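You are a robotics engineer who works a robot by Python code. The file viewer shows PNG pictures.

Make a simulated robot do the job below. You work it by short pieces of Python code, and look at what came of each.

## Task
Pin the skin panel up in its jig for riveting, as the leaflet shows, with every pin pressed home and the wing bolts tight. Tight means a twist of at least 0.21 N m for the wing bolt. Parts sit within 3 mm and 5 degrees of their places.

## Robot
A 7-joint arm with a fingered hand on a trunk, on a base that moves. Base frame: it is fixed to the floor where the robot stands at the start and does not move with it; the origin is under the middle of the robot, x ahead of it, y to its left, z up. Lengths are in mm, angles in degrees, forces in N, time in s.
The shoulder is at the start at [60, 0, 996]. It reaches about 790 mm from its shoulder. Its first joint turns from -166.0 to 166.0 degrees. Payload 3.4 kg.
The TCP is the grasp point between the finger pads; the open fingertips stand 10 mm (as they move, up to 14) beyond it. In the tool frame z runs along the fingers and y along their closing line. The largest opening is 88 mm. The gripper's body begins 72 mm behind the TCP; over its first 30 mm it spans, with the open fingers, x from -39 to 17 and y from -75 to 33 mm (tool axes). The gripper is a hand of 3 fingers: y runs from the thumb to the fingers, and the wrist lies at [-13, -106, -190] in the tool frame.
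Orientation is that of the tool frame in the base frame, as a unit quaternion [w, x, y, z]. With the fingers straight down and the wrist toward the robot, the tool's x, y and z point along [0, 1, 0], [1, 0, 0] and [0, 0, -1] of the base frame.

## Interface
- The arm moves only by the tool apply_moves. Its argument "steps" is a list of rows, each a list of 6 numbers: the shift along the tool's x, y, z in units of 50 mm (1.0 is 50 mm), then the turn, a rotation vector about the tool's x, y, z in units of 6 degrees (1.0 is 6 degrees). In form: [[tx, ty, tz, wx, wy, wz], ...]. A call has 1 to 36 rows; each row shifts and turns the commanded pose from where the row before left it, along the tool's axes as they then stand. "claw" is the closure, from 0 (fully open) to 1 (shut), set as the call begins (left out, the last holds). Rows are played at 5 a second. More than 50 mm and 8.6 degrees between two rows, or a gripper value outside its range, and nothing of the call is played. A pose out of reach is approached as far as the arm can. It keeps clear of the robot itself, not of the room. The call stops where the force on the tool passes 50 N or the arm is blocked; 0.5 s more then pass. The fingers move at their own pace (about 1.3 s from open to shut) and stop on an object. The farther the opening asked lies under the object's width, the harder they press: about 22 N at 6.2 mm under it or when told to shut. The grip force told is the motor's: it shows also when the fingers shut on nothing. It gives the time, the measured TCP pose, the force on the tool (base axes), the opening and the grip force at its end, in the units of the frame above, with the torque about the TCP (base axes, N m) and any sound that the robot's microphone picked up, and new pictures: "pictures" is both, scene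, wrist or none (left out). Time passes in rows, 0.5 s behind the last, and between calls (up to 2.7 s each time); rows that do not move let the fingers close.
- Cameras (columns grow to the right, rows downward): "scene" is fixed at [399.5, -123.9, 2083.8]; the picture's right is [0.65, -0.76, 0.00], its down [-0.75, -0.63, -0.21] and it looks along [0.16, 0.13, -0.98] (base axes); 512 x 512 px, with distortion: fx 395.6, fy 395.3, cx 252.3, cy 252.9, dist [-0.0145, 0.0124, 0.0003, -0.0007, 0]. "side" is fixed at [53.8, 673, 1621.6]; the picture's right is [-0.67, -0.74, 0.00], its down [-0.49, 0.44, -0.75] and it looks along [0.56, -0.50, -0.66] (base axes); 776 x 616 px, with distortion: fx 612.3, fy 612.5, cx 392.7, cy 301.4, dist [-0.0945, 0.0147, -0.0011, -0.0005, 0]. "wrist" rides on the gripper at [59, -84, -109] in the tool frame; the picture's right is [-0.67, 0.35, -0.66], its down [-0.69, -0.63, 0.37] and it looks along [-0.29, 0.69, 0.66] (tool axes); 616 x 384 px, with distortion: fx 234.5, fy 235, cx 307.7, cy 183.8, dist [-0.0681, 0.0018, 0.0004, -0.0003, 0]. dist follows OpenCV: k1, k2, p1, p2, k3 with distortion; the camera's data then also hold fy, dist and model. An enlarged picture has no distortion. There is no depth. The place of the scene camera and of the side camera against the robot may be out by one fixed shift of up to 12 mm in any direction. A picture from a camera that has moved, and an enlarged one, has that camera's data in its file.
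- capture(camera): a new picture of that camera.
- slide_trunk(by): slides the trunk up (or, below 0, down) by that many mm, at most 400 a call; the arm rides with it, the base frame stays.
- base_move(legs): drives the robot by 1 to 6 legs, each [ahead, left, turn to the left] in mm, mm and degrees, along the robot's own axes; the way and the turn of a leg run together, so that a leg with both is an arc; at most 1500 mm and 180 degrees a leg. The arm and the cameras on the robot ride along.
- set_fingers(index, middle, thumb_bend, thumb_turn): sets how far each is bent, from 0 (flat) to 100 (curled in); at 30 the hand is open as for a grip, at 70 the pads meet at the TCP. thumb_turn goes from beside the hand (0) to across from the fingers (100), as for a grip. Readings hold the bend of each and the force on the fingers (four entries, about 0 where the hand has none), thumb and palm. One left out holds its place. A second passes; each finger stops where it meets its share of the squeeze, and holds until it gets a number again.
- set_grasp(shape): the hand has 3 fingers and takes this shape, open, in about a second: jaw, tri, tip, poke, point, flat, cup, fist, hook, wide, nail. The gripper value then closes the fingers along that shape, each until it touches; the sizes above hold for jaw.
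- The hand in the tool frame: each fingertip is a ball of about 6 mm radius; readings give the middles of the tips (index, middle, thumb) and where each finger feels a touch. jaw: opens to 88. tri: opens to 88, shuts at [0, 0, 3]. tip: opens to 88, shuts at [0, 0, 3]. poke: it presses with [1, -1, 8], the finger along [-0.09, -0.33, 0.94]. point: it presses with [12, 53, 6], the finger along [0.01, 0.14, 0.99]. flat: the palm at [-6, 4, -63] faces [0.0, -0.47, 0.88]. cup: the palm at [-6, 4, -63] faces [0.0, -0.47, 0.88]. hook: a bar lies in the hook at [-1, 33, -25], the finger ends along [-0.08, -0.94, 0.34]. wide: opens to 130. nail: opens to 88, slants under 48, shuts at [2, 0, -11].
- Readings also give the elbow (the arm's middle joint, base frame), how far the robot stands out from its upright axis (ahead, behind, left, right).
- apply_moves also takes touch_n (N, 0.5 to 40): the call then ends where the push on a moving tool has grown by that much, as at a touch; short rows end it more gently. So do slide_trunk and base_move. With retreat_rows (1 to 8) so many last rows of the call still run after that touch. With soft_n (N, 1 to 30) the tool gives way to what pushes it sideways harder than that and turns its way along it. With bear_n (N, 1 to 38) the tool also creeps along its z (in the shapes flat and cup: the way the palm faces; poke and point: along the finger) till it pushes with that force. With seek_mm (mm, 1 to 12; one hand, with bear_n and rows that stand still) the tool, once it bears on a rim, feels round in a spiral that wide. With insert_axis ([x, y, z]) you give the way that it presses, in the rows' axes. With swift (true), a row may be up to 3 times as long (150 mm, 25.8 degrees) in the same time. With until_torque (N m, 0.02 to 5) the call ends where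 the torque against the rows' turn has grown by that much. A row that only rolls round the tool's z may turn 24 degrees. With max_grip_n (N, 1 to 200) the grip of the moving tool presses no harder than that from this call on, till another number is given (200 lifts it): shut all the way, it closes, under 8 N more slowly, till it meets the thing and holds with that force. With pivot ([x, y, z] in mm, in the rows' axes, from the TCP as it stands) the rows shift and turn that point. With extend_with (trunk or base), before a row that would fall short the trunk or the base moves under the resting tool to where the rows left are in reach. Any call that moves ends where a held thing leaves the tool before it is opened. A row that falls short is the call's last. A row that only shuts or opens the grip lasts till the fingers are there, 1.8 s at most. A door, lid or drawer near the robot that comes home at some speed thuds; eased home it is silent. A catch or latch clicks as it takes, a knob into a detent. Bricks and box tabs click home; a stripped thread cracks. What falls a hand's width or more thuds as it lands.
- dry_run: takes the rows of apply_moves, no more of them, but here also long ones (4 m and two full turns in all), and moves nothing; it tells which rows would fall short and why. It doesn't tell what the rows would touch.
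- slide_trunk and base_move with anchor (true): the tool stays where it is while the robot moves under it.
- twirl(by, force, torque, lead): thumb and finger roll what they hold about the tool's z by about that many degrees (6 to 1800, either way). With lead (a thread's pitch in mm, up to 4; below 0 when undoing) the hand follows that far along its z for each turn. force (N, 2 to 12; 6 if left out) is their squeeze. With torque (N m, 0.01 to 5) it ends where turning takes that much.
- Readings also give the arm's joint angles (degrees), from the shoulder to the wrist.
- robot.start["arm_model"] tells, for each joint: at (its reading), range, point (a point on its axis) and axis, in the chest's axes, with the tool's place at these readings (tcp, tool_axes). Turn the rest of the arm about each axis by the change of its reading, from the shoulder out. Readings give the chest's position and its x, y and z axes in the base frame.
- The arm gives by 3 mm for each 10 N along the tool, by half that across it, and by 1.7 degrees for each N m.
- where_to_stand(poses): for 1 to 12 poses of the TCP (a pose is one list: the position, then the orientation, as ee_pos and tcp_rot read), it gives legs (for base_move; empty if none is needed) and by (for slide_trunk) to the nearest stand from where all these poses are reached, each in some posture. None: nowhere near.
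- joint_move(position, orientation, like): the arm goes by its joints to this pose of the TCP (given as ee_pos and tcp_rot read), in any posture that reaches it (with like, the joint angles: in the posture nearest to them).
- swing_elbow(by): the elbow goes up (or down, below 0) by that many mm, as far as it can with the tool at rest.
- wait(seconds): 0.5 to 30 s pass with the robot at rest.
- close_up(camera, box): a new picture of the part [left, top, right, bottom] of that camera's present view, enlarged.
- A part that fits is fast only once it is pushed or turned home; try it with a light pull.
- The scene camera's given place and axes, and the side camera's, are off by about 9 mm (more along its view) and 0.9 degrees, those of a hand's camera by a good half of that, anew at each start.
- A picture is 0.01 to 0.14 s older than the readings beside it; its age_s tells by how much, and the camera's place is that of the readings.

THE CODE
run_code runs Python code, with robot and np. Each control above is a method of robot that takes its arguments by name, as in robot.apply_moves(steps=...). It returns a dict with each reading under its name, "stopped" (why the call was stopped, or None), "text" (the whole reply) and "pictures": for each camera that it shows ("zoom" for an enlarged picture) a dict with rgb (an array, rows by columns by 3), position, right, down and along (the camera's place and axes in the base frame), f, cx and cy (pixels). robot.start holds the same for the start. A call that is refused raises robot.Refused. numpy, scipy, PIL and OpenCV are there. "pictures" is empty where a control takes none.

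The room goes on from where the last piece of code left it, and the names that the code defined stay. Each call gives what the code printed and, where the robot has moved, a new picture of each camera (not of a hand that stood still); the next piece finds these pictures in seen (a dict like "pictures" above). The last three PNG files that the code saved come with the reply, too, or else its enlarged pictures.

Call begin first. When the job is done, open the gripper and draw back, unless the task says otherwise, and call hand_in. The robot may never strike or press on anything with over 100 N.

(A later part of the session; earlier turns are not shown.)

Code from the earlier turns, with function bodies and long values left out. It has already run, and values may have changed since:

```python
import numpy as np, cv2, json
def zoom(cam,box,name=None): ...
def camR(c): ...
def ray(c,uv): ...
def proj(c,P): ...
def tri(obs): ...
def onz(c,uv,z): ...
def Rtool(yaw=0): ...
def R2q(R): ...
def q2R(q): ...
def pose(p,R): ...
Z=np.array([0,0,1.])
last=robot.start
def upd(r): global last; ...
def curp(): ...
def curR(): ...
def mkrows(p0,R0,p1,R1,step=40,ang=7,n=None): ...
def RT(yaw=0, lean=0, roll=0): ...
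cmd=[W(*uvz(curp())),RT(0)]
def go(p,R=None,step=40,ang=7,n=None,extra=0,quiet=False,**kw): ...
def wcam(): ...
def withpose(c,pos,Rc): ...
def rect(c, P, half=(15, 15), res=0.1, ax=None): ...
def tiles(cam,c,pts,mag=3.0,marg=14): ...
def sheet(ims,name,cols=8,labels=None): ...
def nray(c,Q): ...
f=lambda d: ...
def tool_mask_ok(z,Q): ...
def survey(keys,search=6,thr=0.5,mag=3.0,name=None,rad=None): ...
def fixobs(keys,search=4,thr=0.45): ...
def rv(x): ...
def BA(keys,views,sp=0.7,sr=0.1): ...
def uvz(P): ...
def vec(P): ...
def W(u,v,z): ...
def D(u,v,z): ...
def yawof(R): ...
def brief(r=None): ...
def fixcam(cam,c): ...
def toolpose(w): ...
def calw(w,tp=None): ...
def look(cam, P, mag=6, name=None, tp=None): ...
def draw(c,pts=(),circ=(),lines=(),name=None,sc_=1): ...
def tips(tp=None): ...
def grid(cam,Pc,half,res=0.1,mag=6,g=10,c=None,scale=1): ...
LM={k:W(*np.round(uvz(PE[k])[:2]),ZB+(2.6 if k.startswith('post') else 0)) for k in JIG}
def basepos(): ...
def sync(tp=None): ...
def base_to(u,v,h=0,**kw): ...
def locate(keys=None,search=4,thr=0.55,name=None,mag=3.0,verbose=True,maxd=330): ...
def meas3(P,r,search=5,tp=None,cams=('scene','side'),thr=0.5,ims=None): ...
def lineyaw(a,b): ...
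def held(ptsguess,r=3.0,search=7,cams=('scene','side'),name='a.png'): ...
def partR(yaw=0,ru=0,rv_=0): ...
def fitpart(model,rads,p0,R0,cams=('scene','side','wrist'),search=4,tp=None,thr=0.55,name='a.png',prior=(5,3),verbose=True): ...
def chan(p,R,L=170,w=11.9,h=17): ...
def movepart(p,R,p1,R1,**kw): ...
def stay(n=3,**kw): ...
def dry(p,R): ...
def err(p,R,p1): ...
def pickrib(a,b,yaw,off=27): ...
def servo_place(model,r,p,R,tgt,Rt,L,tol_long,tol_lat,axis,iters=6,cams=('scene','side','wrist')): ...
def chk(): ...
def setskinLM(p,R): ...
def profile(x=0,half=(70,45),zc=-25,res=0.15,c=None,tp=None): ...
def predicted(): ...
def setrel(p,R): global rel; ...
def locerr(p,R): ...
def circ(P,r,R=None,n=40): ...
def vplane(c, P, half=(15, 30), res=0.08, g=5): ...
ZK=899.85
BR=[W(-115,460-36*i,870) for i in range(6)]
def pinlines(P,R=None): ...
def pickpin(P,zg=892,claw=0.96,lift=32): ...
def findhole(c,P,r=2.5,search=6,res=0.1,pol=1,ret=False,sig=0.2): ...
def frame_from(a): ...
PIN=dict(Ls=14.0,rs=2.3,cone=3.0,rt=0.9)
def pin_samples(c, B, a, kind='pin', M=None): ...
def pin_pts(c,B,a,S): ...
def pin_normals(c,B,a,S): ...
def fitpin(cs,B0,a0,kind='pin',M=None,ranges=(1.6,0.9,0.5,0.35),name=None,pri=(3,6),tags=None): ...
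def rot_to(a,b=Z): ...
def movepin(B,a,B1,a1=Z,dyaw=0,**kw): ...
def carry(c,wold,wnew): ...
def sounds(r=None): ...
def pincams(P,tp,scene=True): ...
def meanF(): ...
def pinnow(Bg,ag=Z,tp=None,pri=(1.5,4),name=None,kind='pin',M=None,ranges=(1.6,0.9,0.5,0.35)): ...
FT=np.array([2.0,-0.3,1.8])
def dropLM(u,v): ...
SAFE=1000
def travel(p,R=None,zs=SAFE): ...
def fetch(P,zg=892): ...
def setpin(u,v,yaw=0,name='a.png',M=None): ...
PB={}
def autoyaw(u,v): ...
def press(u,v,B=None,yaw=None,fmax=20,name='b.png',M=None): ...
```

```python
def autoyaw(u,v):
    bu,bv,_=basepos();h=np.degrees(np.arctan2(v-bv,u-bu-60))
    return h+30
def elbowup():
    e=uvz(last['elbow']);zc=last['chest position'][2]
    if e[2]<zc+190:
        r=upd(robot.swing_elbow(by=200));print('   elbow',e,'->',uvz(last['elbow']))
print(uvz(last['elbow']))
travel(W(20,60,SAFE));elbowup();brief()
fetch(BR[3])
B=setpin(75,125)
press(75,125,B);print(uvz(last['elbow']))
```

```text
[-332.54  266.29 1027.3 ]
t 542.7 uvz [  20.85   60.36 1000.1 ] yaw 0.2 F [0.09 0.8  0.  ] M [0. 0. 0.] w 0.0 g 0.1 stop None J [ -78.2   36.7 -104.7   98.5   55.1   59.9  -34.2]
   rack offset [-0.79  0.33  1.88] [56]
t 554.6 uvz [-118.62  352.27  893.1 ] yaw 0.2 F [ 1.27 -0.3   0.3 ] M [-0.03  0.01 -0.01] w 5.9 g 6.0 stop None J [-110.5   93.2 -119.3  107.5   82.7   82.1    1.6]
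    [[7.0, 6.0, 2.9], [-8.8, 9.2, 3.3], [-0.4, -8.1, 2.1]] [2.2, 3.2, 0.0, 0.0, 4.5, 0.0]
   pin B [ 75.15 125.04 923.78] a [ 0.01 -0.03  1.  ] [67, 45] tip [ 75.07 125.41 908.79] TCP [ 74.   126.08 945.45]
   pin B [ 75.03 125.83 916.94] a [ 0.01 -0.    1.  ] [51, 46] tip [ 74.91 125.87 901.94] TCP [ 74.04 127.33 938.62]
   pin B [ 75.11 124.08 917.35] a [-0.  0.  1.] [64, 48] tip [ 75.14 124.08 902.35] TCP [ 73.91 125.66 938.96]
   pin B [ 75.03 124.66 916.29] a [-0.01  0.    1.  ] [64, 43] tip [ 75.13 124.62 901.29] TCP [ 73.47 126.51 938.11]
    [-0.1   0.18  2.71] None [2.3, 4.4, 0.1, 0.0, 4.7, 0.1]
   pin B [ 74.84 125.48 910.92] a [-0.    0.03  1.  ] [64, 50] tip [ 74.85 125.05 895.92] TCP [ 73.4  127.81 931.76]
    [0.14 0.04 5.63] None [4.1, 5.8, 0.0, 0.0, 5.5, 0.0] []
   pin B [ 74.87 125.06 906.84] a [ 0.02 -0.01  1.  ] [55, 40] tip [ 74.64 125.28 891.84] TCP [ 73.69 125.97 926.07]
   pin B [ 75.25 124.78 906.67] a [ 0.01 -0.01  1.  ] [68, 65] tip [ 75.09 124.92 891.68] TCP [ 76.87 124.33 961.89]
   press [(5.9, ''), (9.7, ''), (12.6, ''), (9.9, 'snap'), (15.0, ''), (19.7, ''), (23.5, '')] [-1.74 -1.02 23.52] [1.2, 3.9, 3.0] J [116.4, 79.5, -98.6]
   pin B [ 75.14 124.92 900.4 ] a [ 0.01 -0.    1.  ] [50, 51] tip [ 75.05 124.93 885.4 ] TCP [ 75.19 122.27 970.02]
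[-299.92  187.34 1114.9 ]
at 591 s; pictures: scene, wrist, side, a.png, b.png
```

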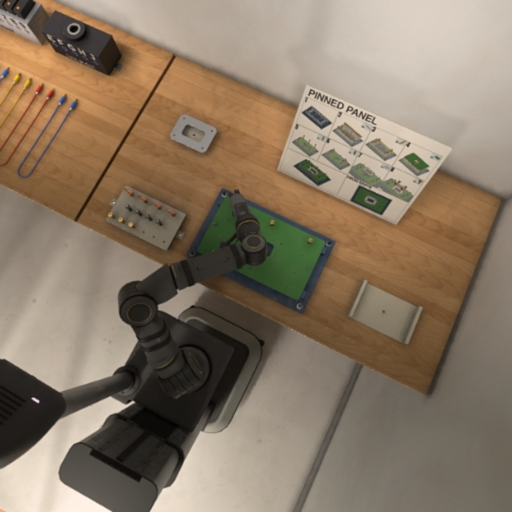

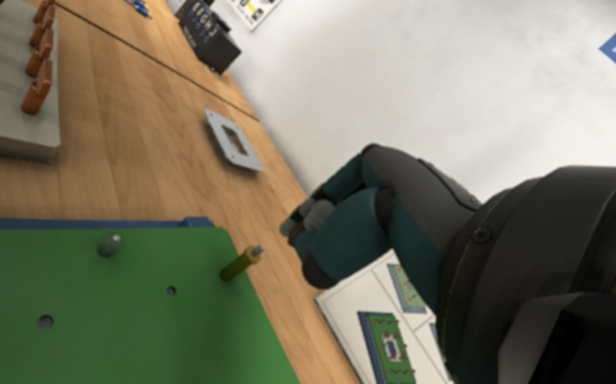

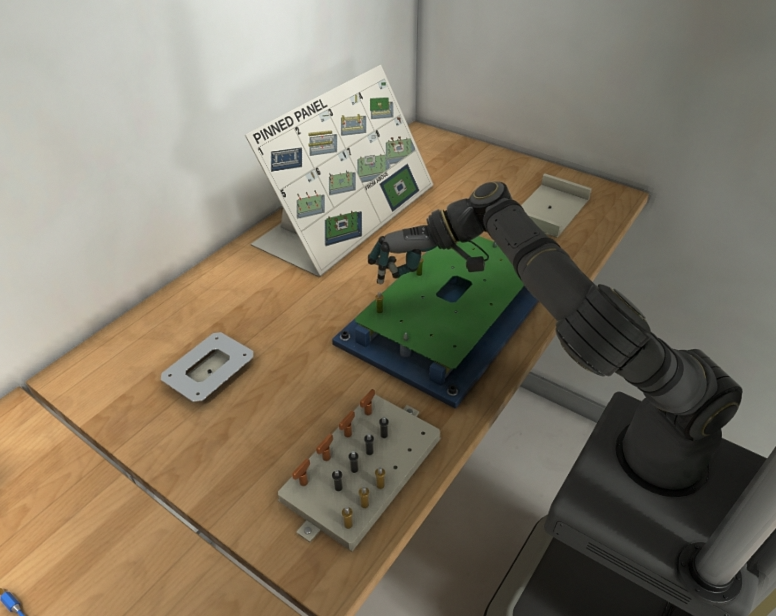

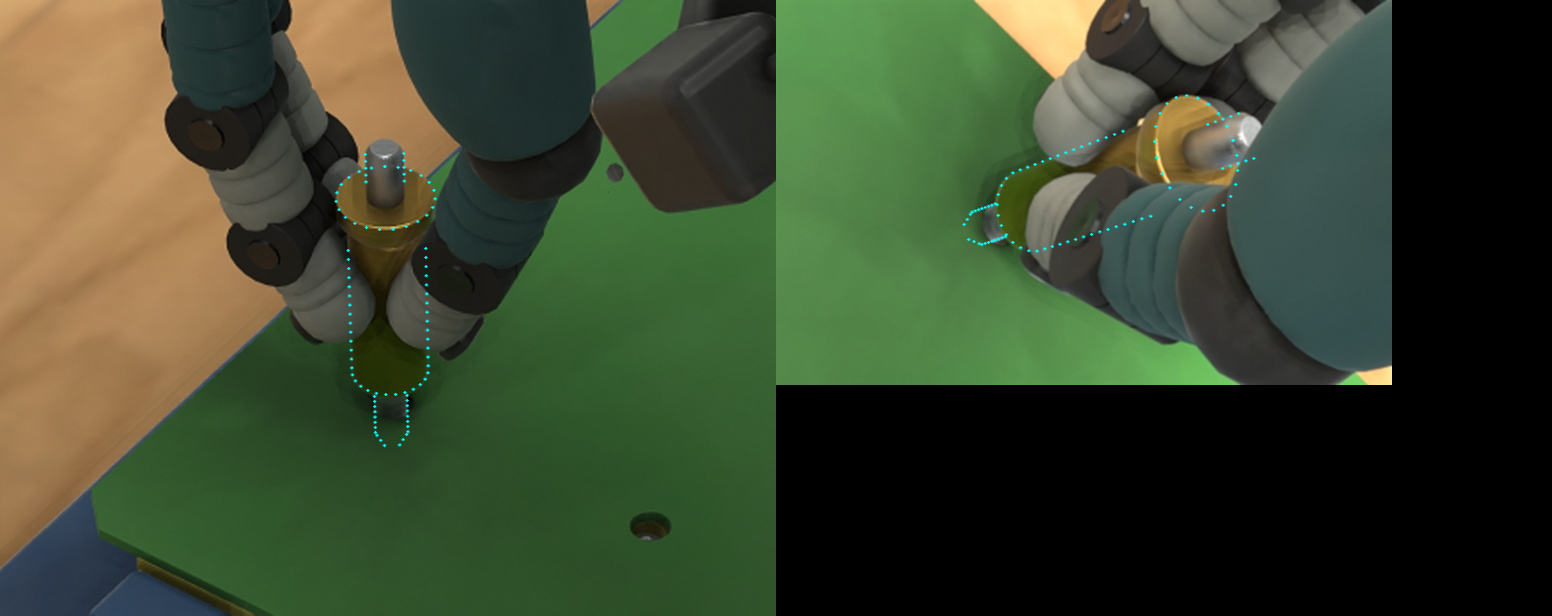

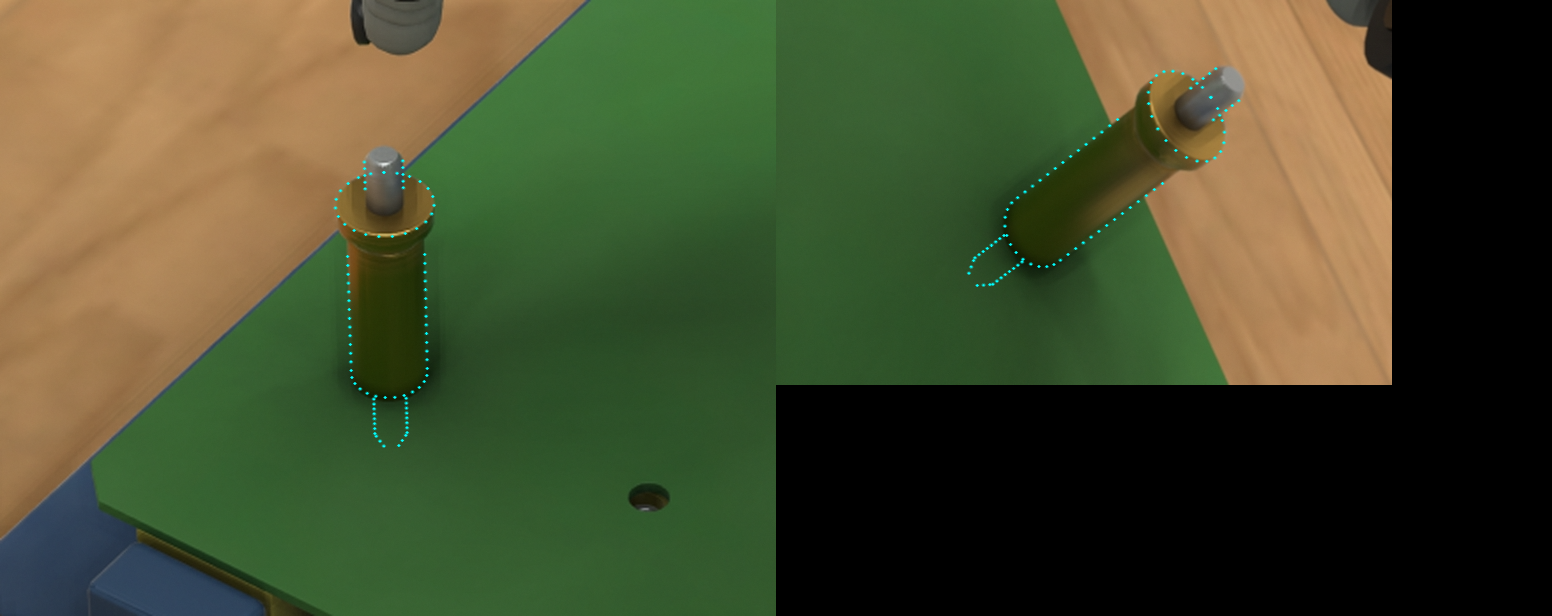

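```python
def swivel():
    ch=np.array(last['chest position']);ax=np.array(last['chest axes'])
    S=ch+60*ax[0];E=np.array(last['elbow']);Wr=curp()+curR()@np.array([-13,-106,-190.])
    d=(Wr-S)/np.linalg.norm(Wr-S);e=E-S;e-=d*(e@d);up=Z-d*d[2];up/=np.linalg.norm(up);lf=np.cross(up,d)
    return float(np.degrees(np.arctan2(e@lf,e@up)))
print(swivel())
travel(W(0,60,1090),zs=1090)
r=upd(robot.joint_move(position=[float(x) for x in W(0,60,1090)],orientation=R2q(RT(0)),like=[0,5,0,90,0,55,0]));brief();print(swivel(),uvz(last['elbow']))
sync()
def elbowup(lim=28):
    s=swivel()
    if abs(s)>lim:
        r=upd(robot.swing_elbow(by=250));print('   swivel %.0f -> %.0f'%(s,swivel()),last['joint angles'])
def travel(p,R=None,zs=SAFE):
    R=RT(0) if R is None else R
    c=cmd[0].copy()
    if c[2]<zs-1: go(np.array([c[0],c[1],zs]),step=20,quiet=True)
    elbowup(35)
    go(np.array([p[0],p[1],zs]),R,step=35,ang=6,quiet=True)
    elbowup(35)
base_to(-540,60)
```

```text
52.5126343659788
t 598.6 uvz [  -1.3    60.53 1091.3 ] yaw -0.1 F [ 0.85  0.11 -0.3 ] M [-0.01  0.03  0.03] w 0.0 g 0.1 stop None J [-5.6 -2.8 -4.2 84.2 -0.8 61.6  1.3]
-0.6814762208557865 [-405.98   40.09 1199.5 ]
base [-541.9   58.9   -0.3] None
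at 600 s; pictures: scene, wrist, side
```

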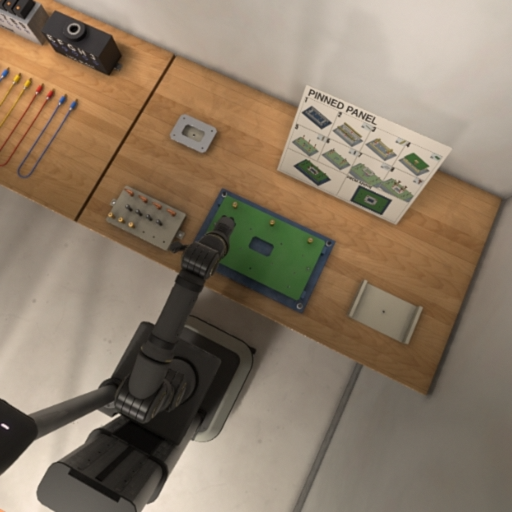

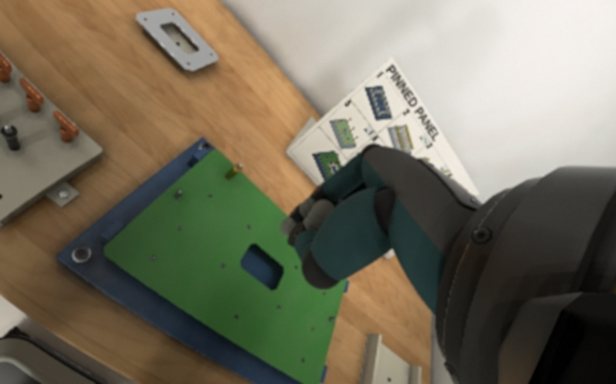

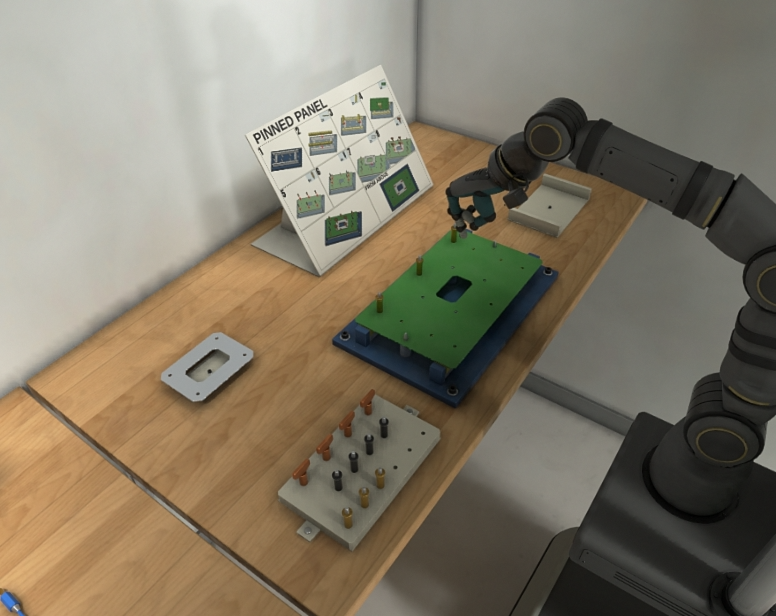

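```python
fetch(BR[2]);print('swivel',swivel())
PB[(-75,-125)]=setpin(-75,-125);print('swivel',swivel())
```

```text
rack offset [-1.19 -0.28  1.57] [55]
t 612.1 uvz [-116.05  388.13  893.5 ] yaw 0.2 F [ 0.76 -0.28  0.5 ] M [ 0.03 -0.02  0.03] w 7.1 g 8.5 stop None J [-33.7  17.6  20.1  96.9 -46.1  50.6  76.5]
    [[6.4, 6.0, 3.9], [-7.4, 7.8, 2.9], [1.0, -7.6, 1.6]] [2.5, 4.4, 0.0, 0.0, 5.9, 0.0]
swivel -5.788899892312661
   pin B [ -77.54 -124.62  923.46] a [ 0.07 -0.01  1.  ] [58, 56] tip [ -78.58 -124.47  908.49] TCP [ -77.12 -124.58  945.96]
   pin B [ -74.58 -124.5   918.22] a [-0.03 -0.02  1.  ] [63, 46] tip [ -74.18 -124.13  903.23] TCP [ -76.06 -124.41  940.79]
   pin B [ -75.45 -125.64  917.36] a [0.04 0.03 1.  ] [56, 55] tip [ -76.03 -126.09  902.38] TCP [ -75.57 -124.52  939.4 ]
   pin B [ -74.93 -125.07  915.85] a [-0.01  0.03  1.  ] [48, 52] tip [ -74.76 -125.57  900.86] TCP [ -75.91 -124.08  938.47]
    [-0.4  -0.02  2.89] None [2.5, 4.4, 0.0, 0.1, 5.4, 0.1]
   pin B [ -75.44 -124.83  911.45] a [-0.01  0.01  1.  ] [54, 53] tip [ -75.24 -124.99  896.45] TCP [ -76.23 -124.44  932.76]
    [-0.62 -0.22  6.39] None [3.4, 5.3, 0.0, 0.1, 8.8, 0.0] []
   pin B [ -75.07 -124.77  906.65] a [0.02 0.01 1.  ] [35, 49] tip [ -75.42 -124.88  891.65] TCP [ -75.64 -124.16  926.31]
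swivel -0.037869648539640074
at 636 s; pictures: scene, wrist, side, a.png
```

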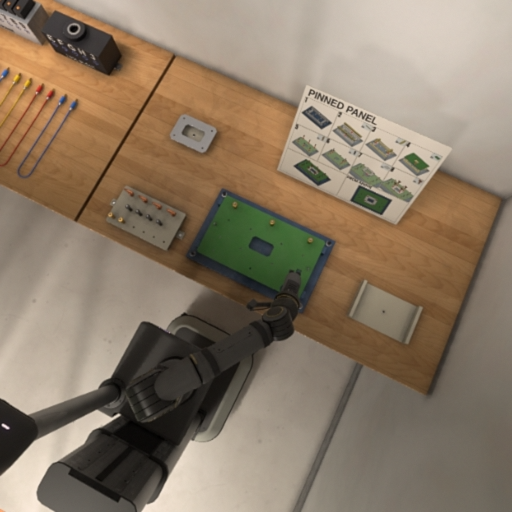

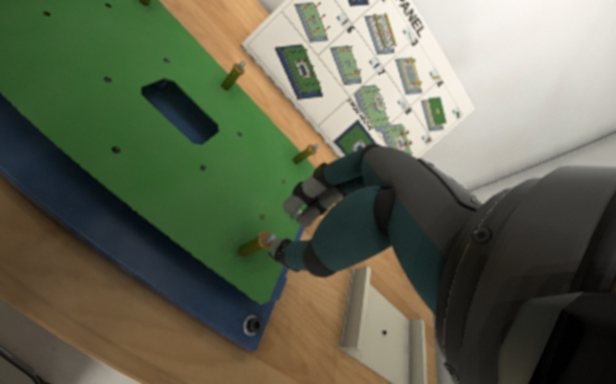

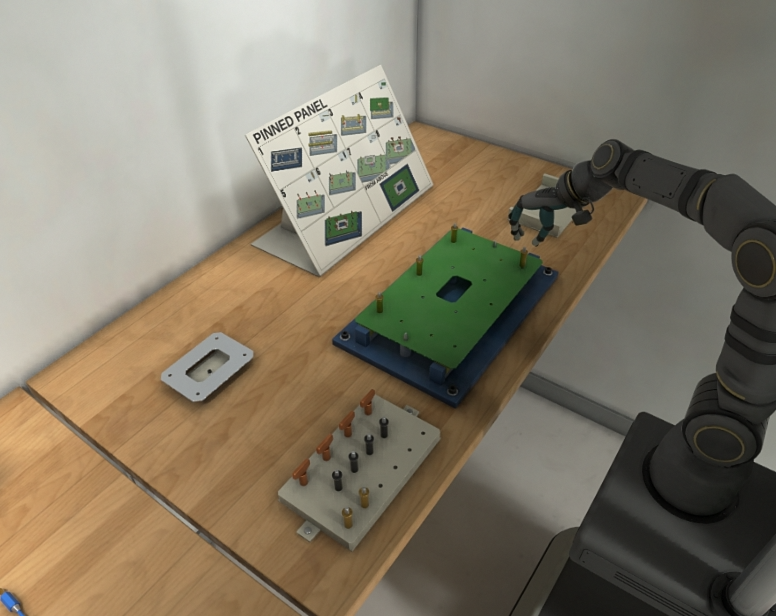

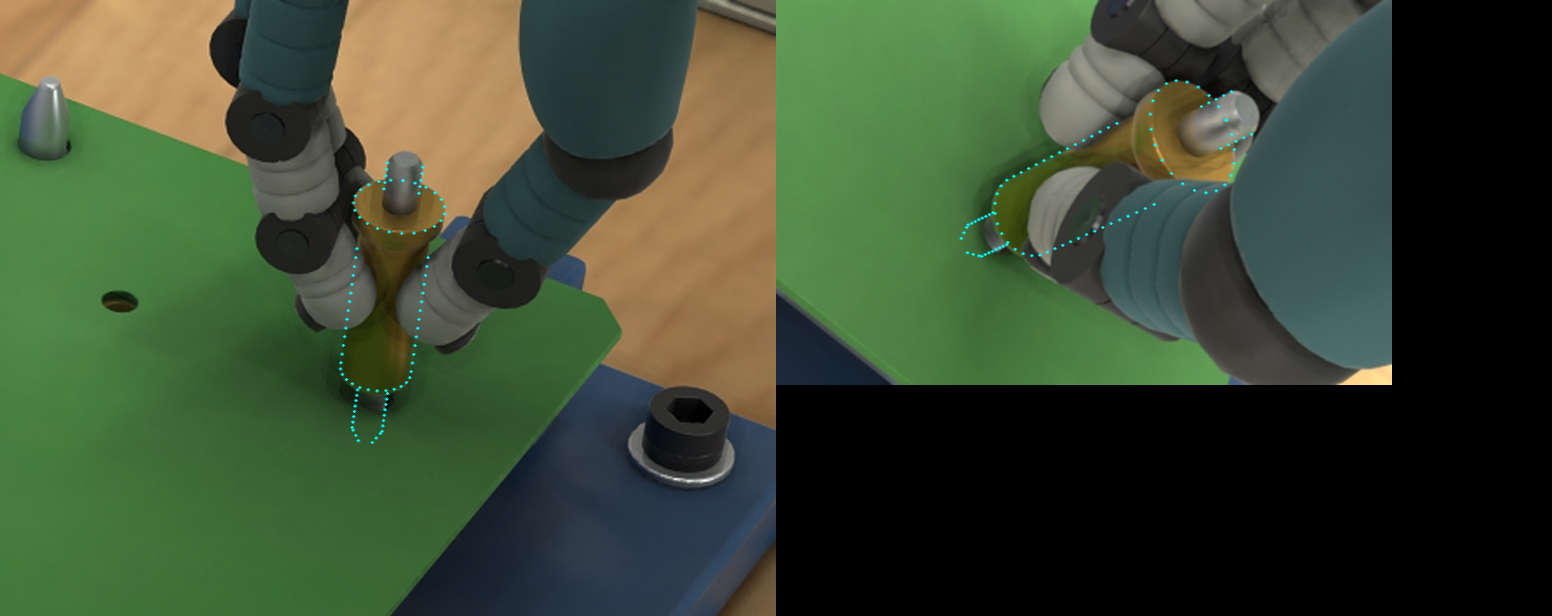

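```python
fetch(BR[1]);print('swivel',swivel())
PB[(-75,0)]=setpin(-75,0,name='a.png')
fetch(BR[0]);print('swivel',swivel())
PB[(-75,125)]=setpin(-75,125,name='b.png')
```

```text
rack offset [-0.72  0.    1.45] [51]
t 649.1 uvz [-117.72  423.04  892.9 ] yaw 0.4 F [ 0.33  0.54 -0.1 ] M [ 0.03 -0.02 -0.02] w 3.9 g 2.7 stop None J [-31.1  24.5  28.7  89.3 -51.4  56.2  79.9]
    [[7.4, 6.2, 3.8], [-7.2, 8.6, 2.2], [0.5, -10.0, 1.2]] [2.0, 1.2, 0.1, 0.1, 2.4, 0.1]
swivel -12.545545241052517
   pin B [-76.05  -0.36 922.99] a [-0.02 -0.02  1.  ] [55, 61] tip [-75.8    0.   907.99] TCP [-75.64  -0.3  945.34]
   pin B [-75.     0.41 916.59] a [0.01 0.   1.  ] [59, 53] tip [-75.11   0.4  901.59] TCP [-73.98   0.94 938.89]
    [ 0.15 -0.02  1.56] None [0.9, 1.3, 0.0, 0.0, 1.5, 0.0]
   pin B [-75.32  -0.01 912.07] a [-0.   -0.01  1.  ] [64, 53] tip [-75.28   0.11 897.07] TCP [-74.25   0.56 931.32]
Traceback (most recent call last):
  File "code94", line 3, in <module>
    PB[(-75,0)]=setpin(-75,0,name='a.png')
                ~~~~~~^^^^^^^^^^^^^^^^^^^^
  File "code88", line 52, in setpin
    if B[2]-Ls>ZK-3 or a[2]<np.cos(np.radians(5)): raise Exception('not in')
                                                   ^^^^^^^^^^^^^^^^^^^^^^^^^
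Exception: not in
at 663 s; pictures: scene, wrist, side, a.png
```

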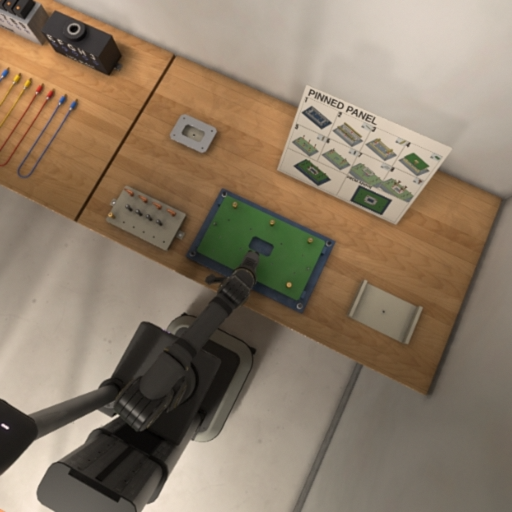

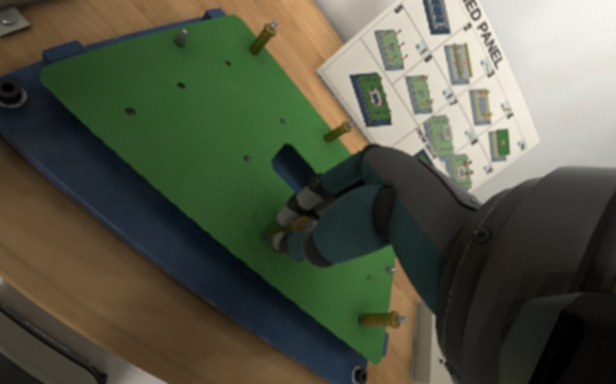

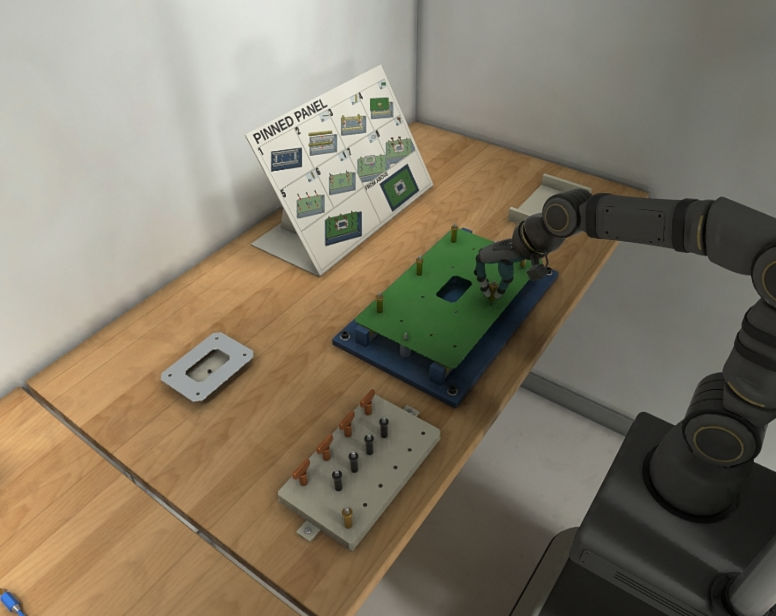

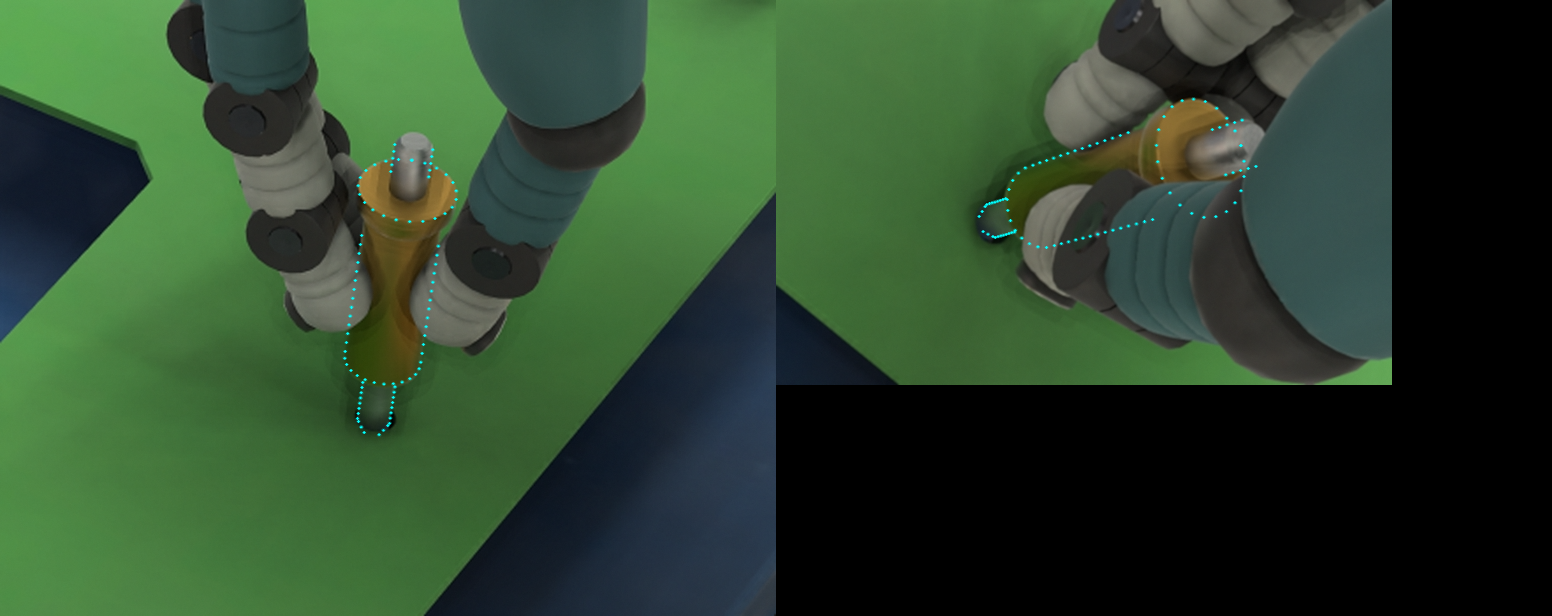

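```python
import inspect
stay(5,claw=0.98,max_grip_n=9);print(last['fingertips'],last['finger forces'])
B,a,tp=pinnow(W(-75,0,912),Z,name='a.png')
print(uvz(cmd[0]))
```

```text
t 664.5 uvz [-74.09   1.2  929.8 ] yaw 0.4 F [0.26 0.25 0.4 ] M [-0.03  0.01 -0.01] w 3.0 g 0.0 stop None J [ -0.7  -5.2 -12.7 115.6   9.3  34.7 -19.5]
[[7.9, 5.6, 4.2], [-7.3, 8.5, 4.1], [0.8, -12.1, 3.1]] [0.4, 0.7, 0.1, 0.0, 0.7, 0.0]
   pin B [-75.38   0.05 911.99] a [ 0.   -0.01  1.  ] [60, 56] tip [-75.41   0.19 896.99] TCP [-74.08   0.62 930.51]
[-74.14   0.36 931.45]
at 665 s; pictures: scene, wrist, side, a.png
```

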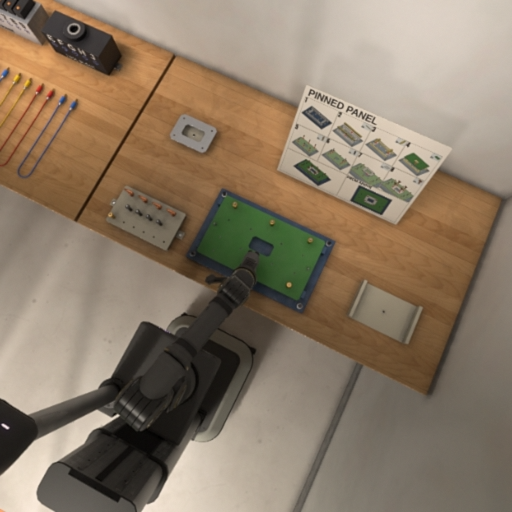

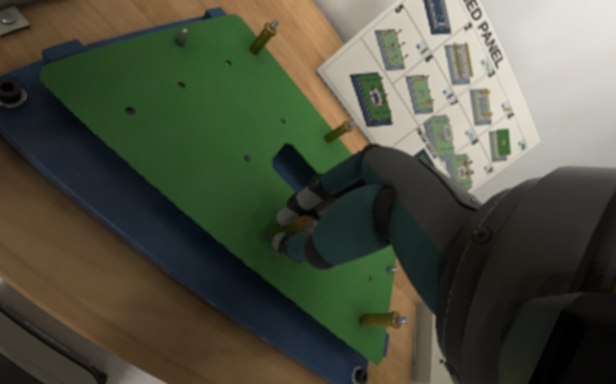

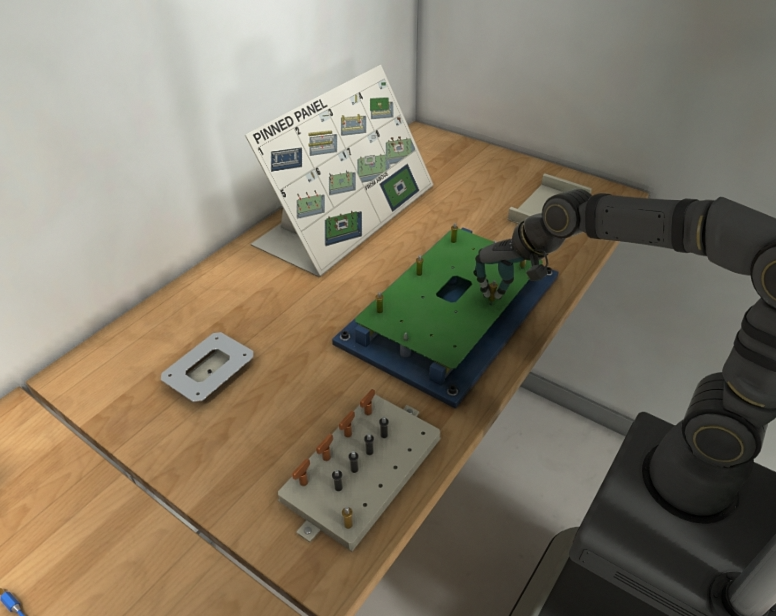

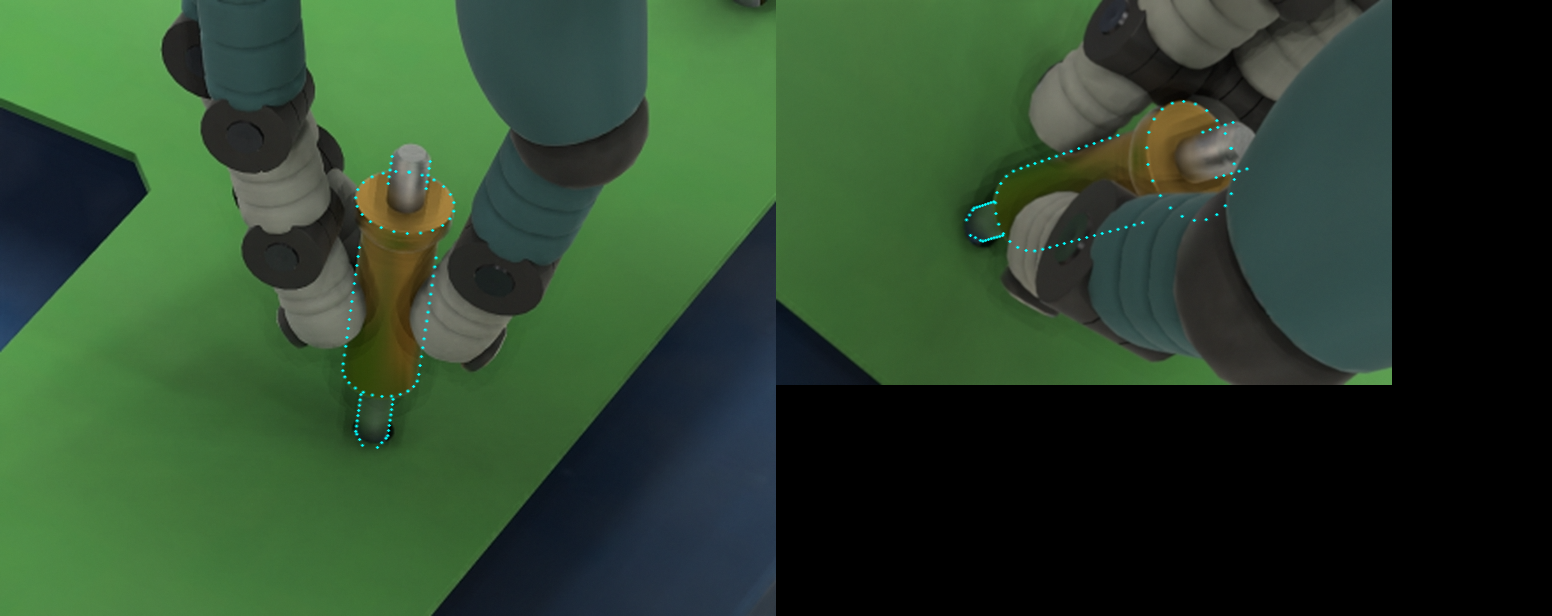

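```python
stay(5,claw=0.98,max_grip_n=12);print(last['fingertips'],last['finger forces'])
stay(4);print(last['fingertips'],last['finger forces'])
```

```text
t 666.2 uvz [-74.09   1.2  929.9 ] yaw 0.4 F [-0.08  0.53 -0.5 ] M [0.   0.   0.02] w 2.1 g 4.2 stop None J [ -0.7  -5.2 -12.7 115.6   9.3  34.7 -19.5]
[[7.4, 3.9, 3.4], [-7.6, 7.0, 3.0], [-0.2, -9.3, 2.6]] [2.2, 3.4, 0.0, 0.0, 4.6, 0.0]
t 667.7 uvz [-73.99   1.18 929.7 ] yaw 0.4 F [ 0.69  0.76 -0.1 ] M [-0.01  0.    0.03] w 4.0 g 7.1 stop None J [ -0.7  -5.2 -12.7 115.6   9.3  34.7 -19.5]
[[7.4, 3.9, 3.4], [-6.0, 7.4, 2.2], [0.6, -10.5, 1.8]] [2.5, 3.3, 0.1, 0.0, 3.5, 0.1]
at 668 s; pictures: scene, wrist, side
```

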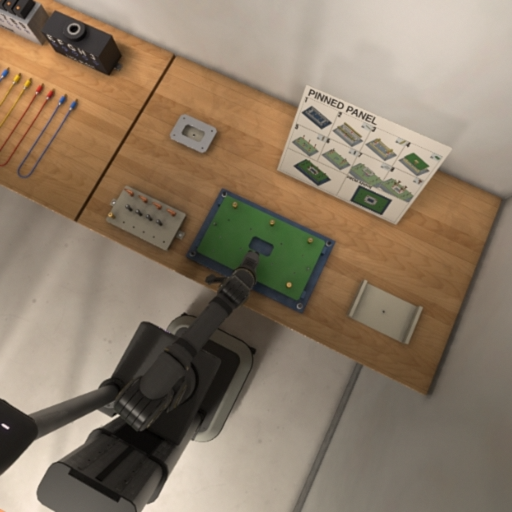

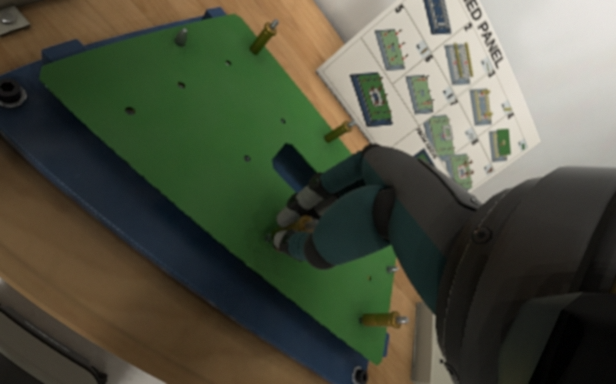

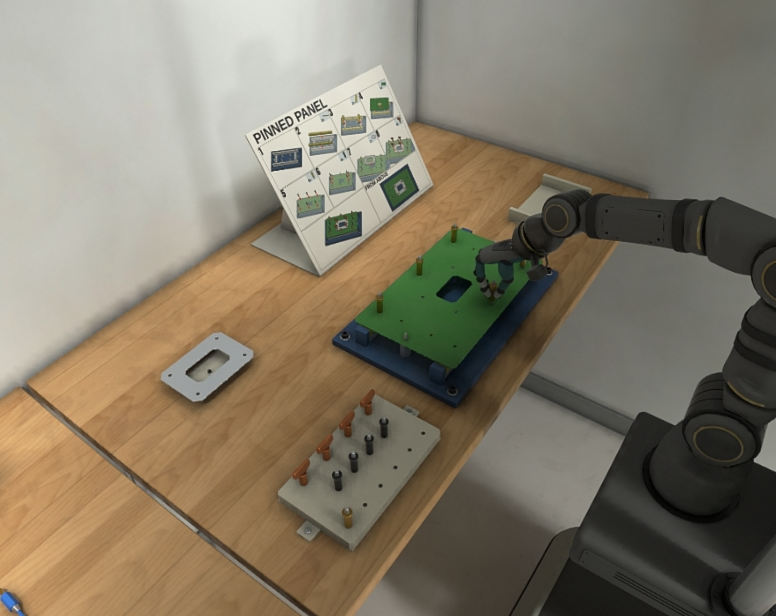

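```python
B,a,tp=pinnow(W(-75,0,912),Z)
Hh=W(-75,0,ZK)
e=B+a*20-Hh;e[2]=0
r=go(cmd[0]-0.5*e-Z*4,step=1,touch_n=5,extra=2);print('   ',meanF(),r['stopped'],last['finger forces'],sounds())
B,a,tp=pinnow(W(-75,0,909),Z,name='a.png',ranges=(2.5,1.6,0.9,0.5,0.35))
```

```text
pin B [-75.16  -0.02 912.55] a [ 0.01 -0.02  1.  ] [58, 50] tip [-75.38   0.33 897.56] TCP [-74.01   0.62 930.37]
t 669.4 uvz [-73.38   1.14 927.9 ] yaw 0.3 F [1.13 0.87 4.3 ] M [ 0.01 -0.01  0.01] w 3.2 g 4.9 stop None J [ -0.8  -5.2 -12.6 116.    9.3  34.1 -19.4]
    [ 0.08 -0.18  3.04] None [3.2, 4.9, 0.0, 0.0, 5.4, 0.0] []
   pin B [-75.07   0.27 911.07] a [0.01 0.   1.  ] [60, 54] tip [-75.29   0.2  896.07] TCP [-74.05   1.43 928.28]
at 669 s; pictures: scene, wrist, side, a.png
```

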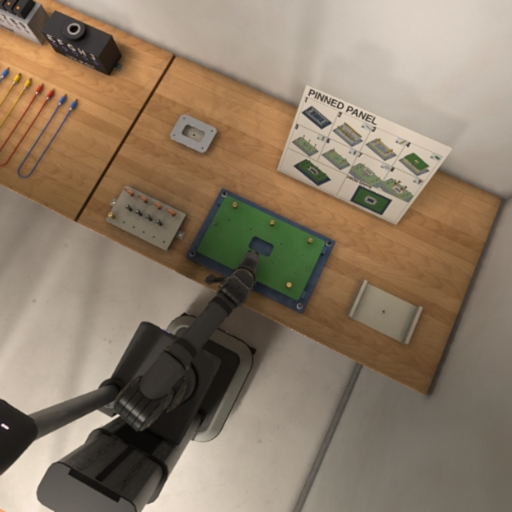

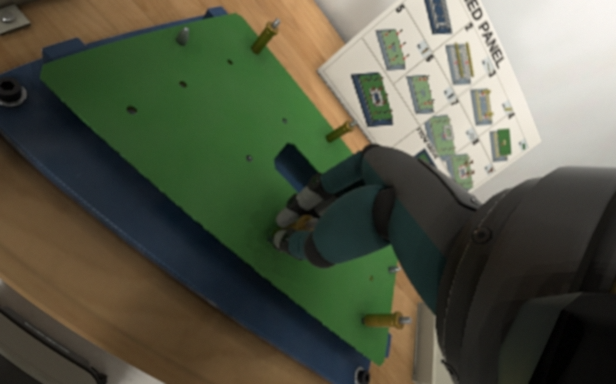

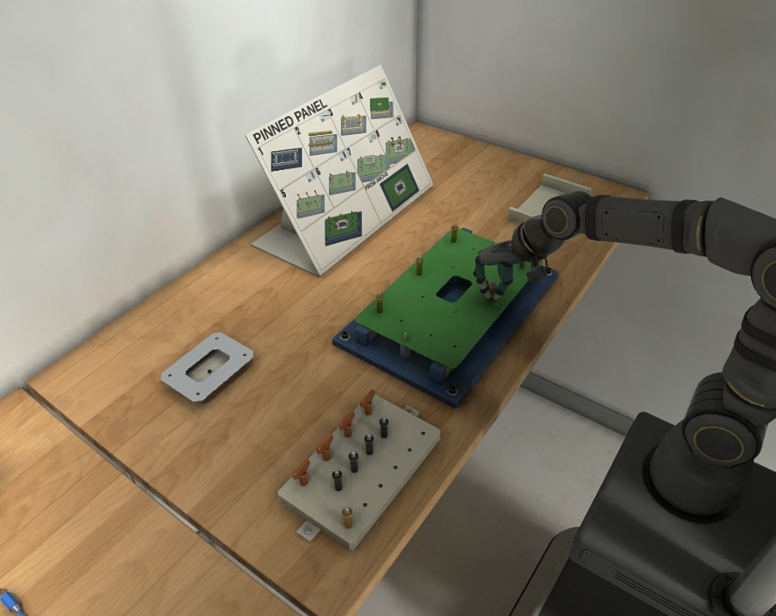

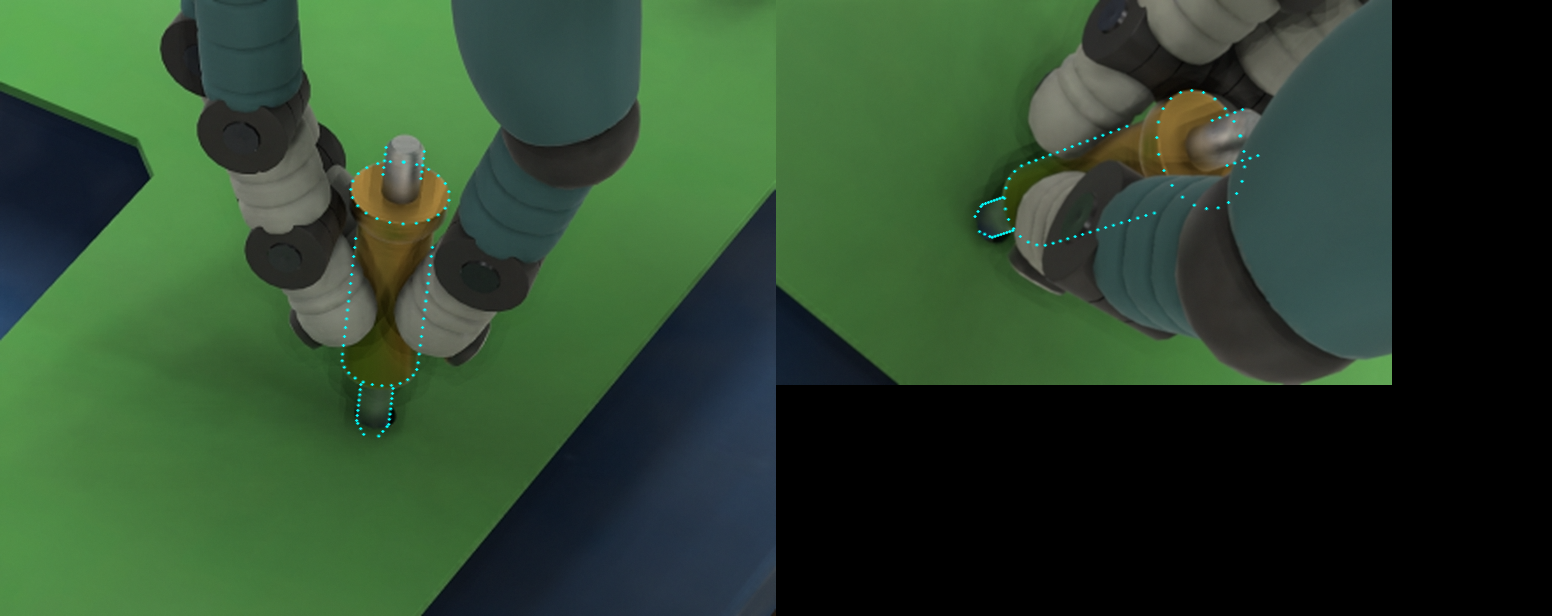

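```python
r=go(cmd[0]-Z*3.5,step=1,touch_n=5,extra=3);print('   ',meanF(),r['stopped'],last['finger forces'],sounds(),last['fingertips'])
B,a,tp=pinnow(W(-75,0,908.5),Z,name='a.png',ranges=(2.5,1.6,0.9,0.5,0.35))
```

```text
t 671.1 uvz [-74.48   1.7  925.7 ] yaw 0.4 F [0.53 0.08 3.2 ] M [-0.01 -0.04 -0.01] w 3.4 g 7.0 stop None J [ -0.8  -4.9 -12.7 116.4   9.8  33.5 -19.9]
    [0.3  0.29 3.34] None [3.4, 4.5, 0.0, 0.0, 5.8, 0.1] [] [[7.4, 3.9, 3.4], [-6.9, 7.0, 2.8], [0.2, -9.1, 2.8]]
   pin B [-75.05  -0.06 907.66] a [ 0.02 -0.02  1.  ] [51, 35] tip [-75.34   0.17 892.66] TCP [-74.12   1.15 924.69]
at 671 s; pictures: scene, wrist, side, a.png
```

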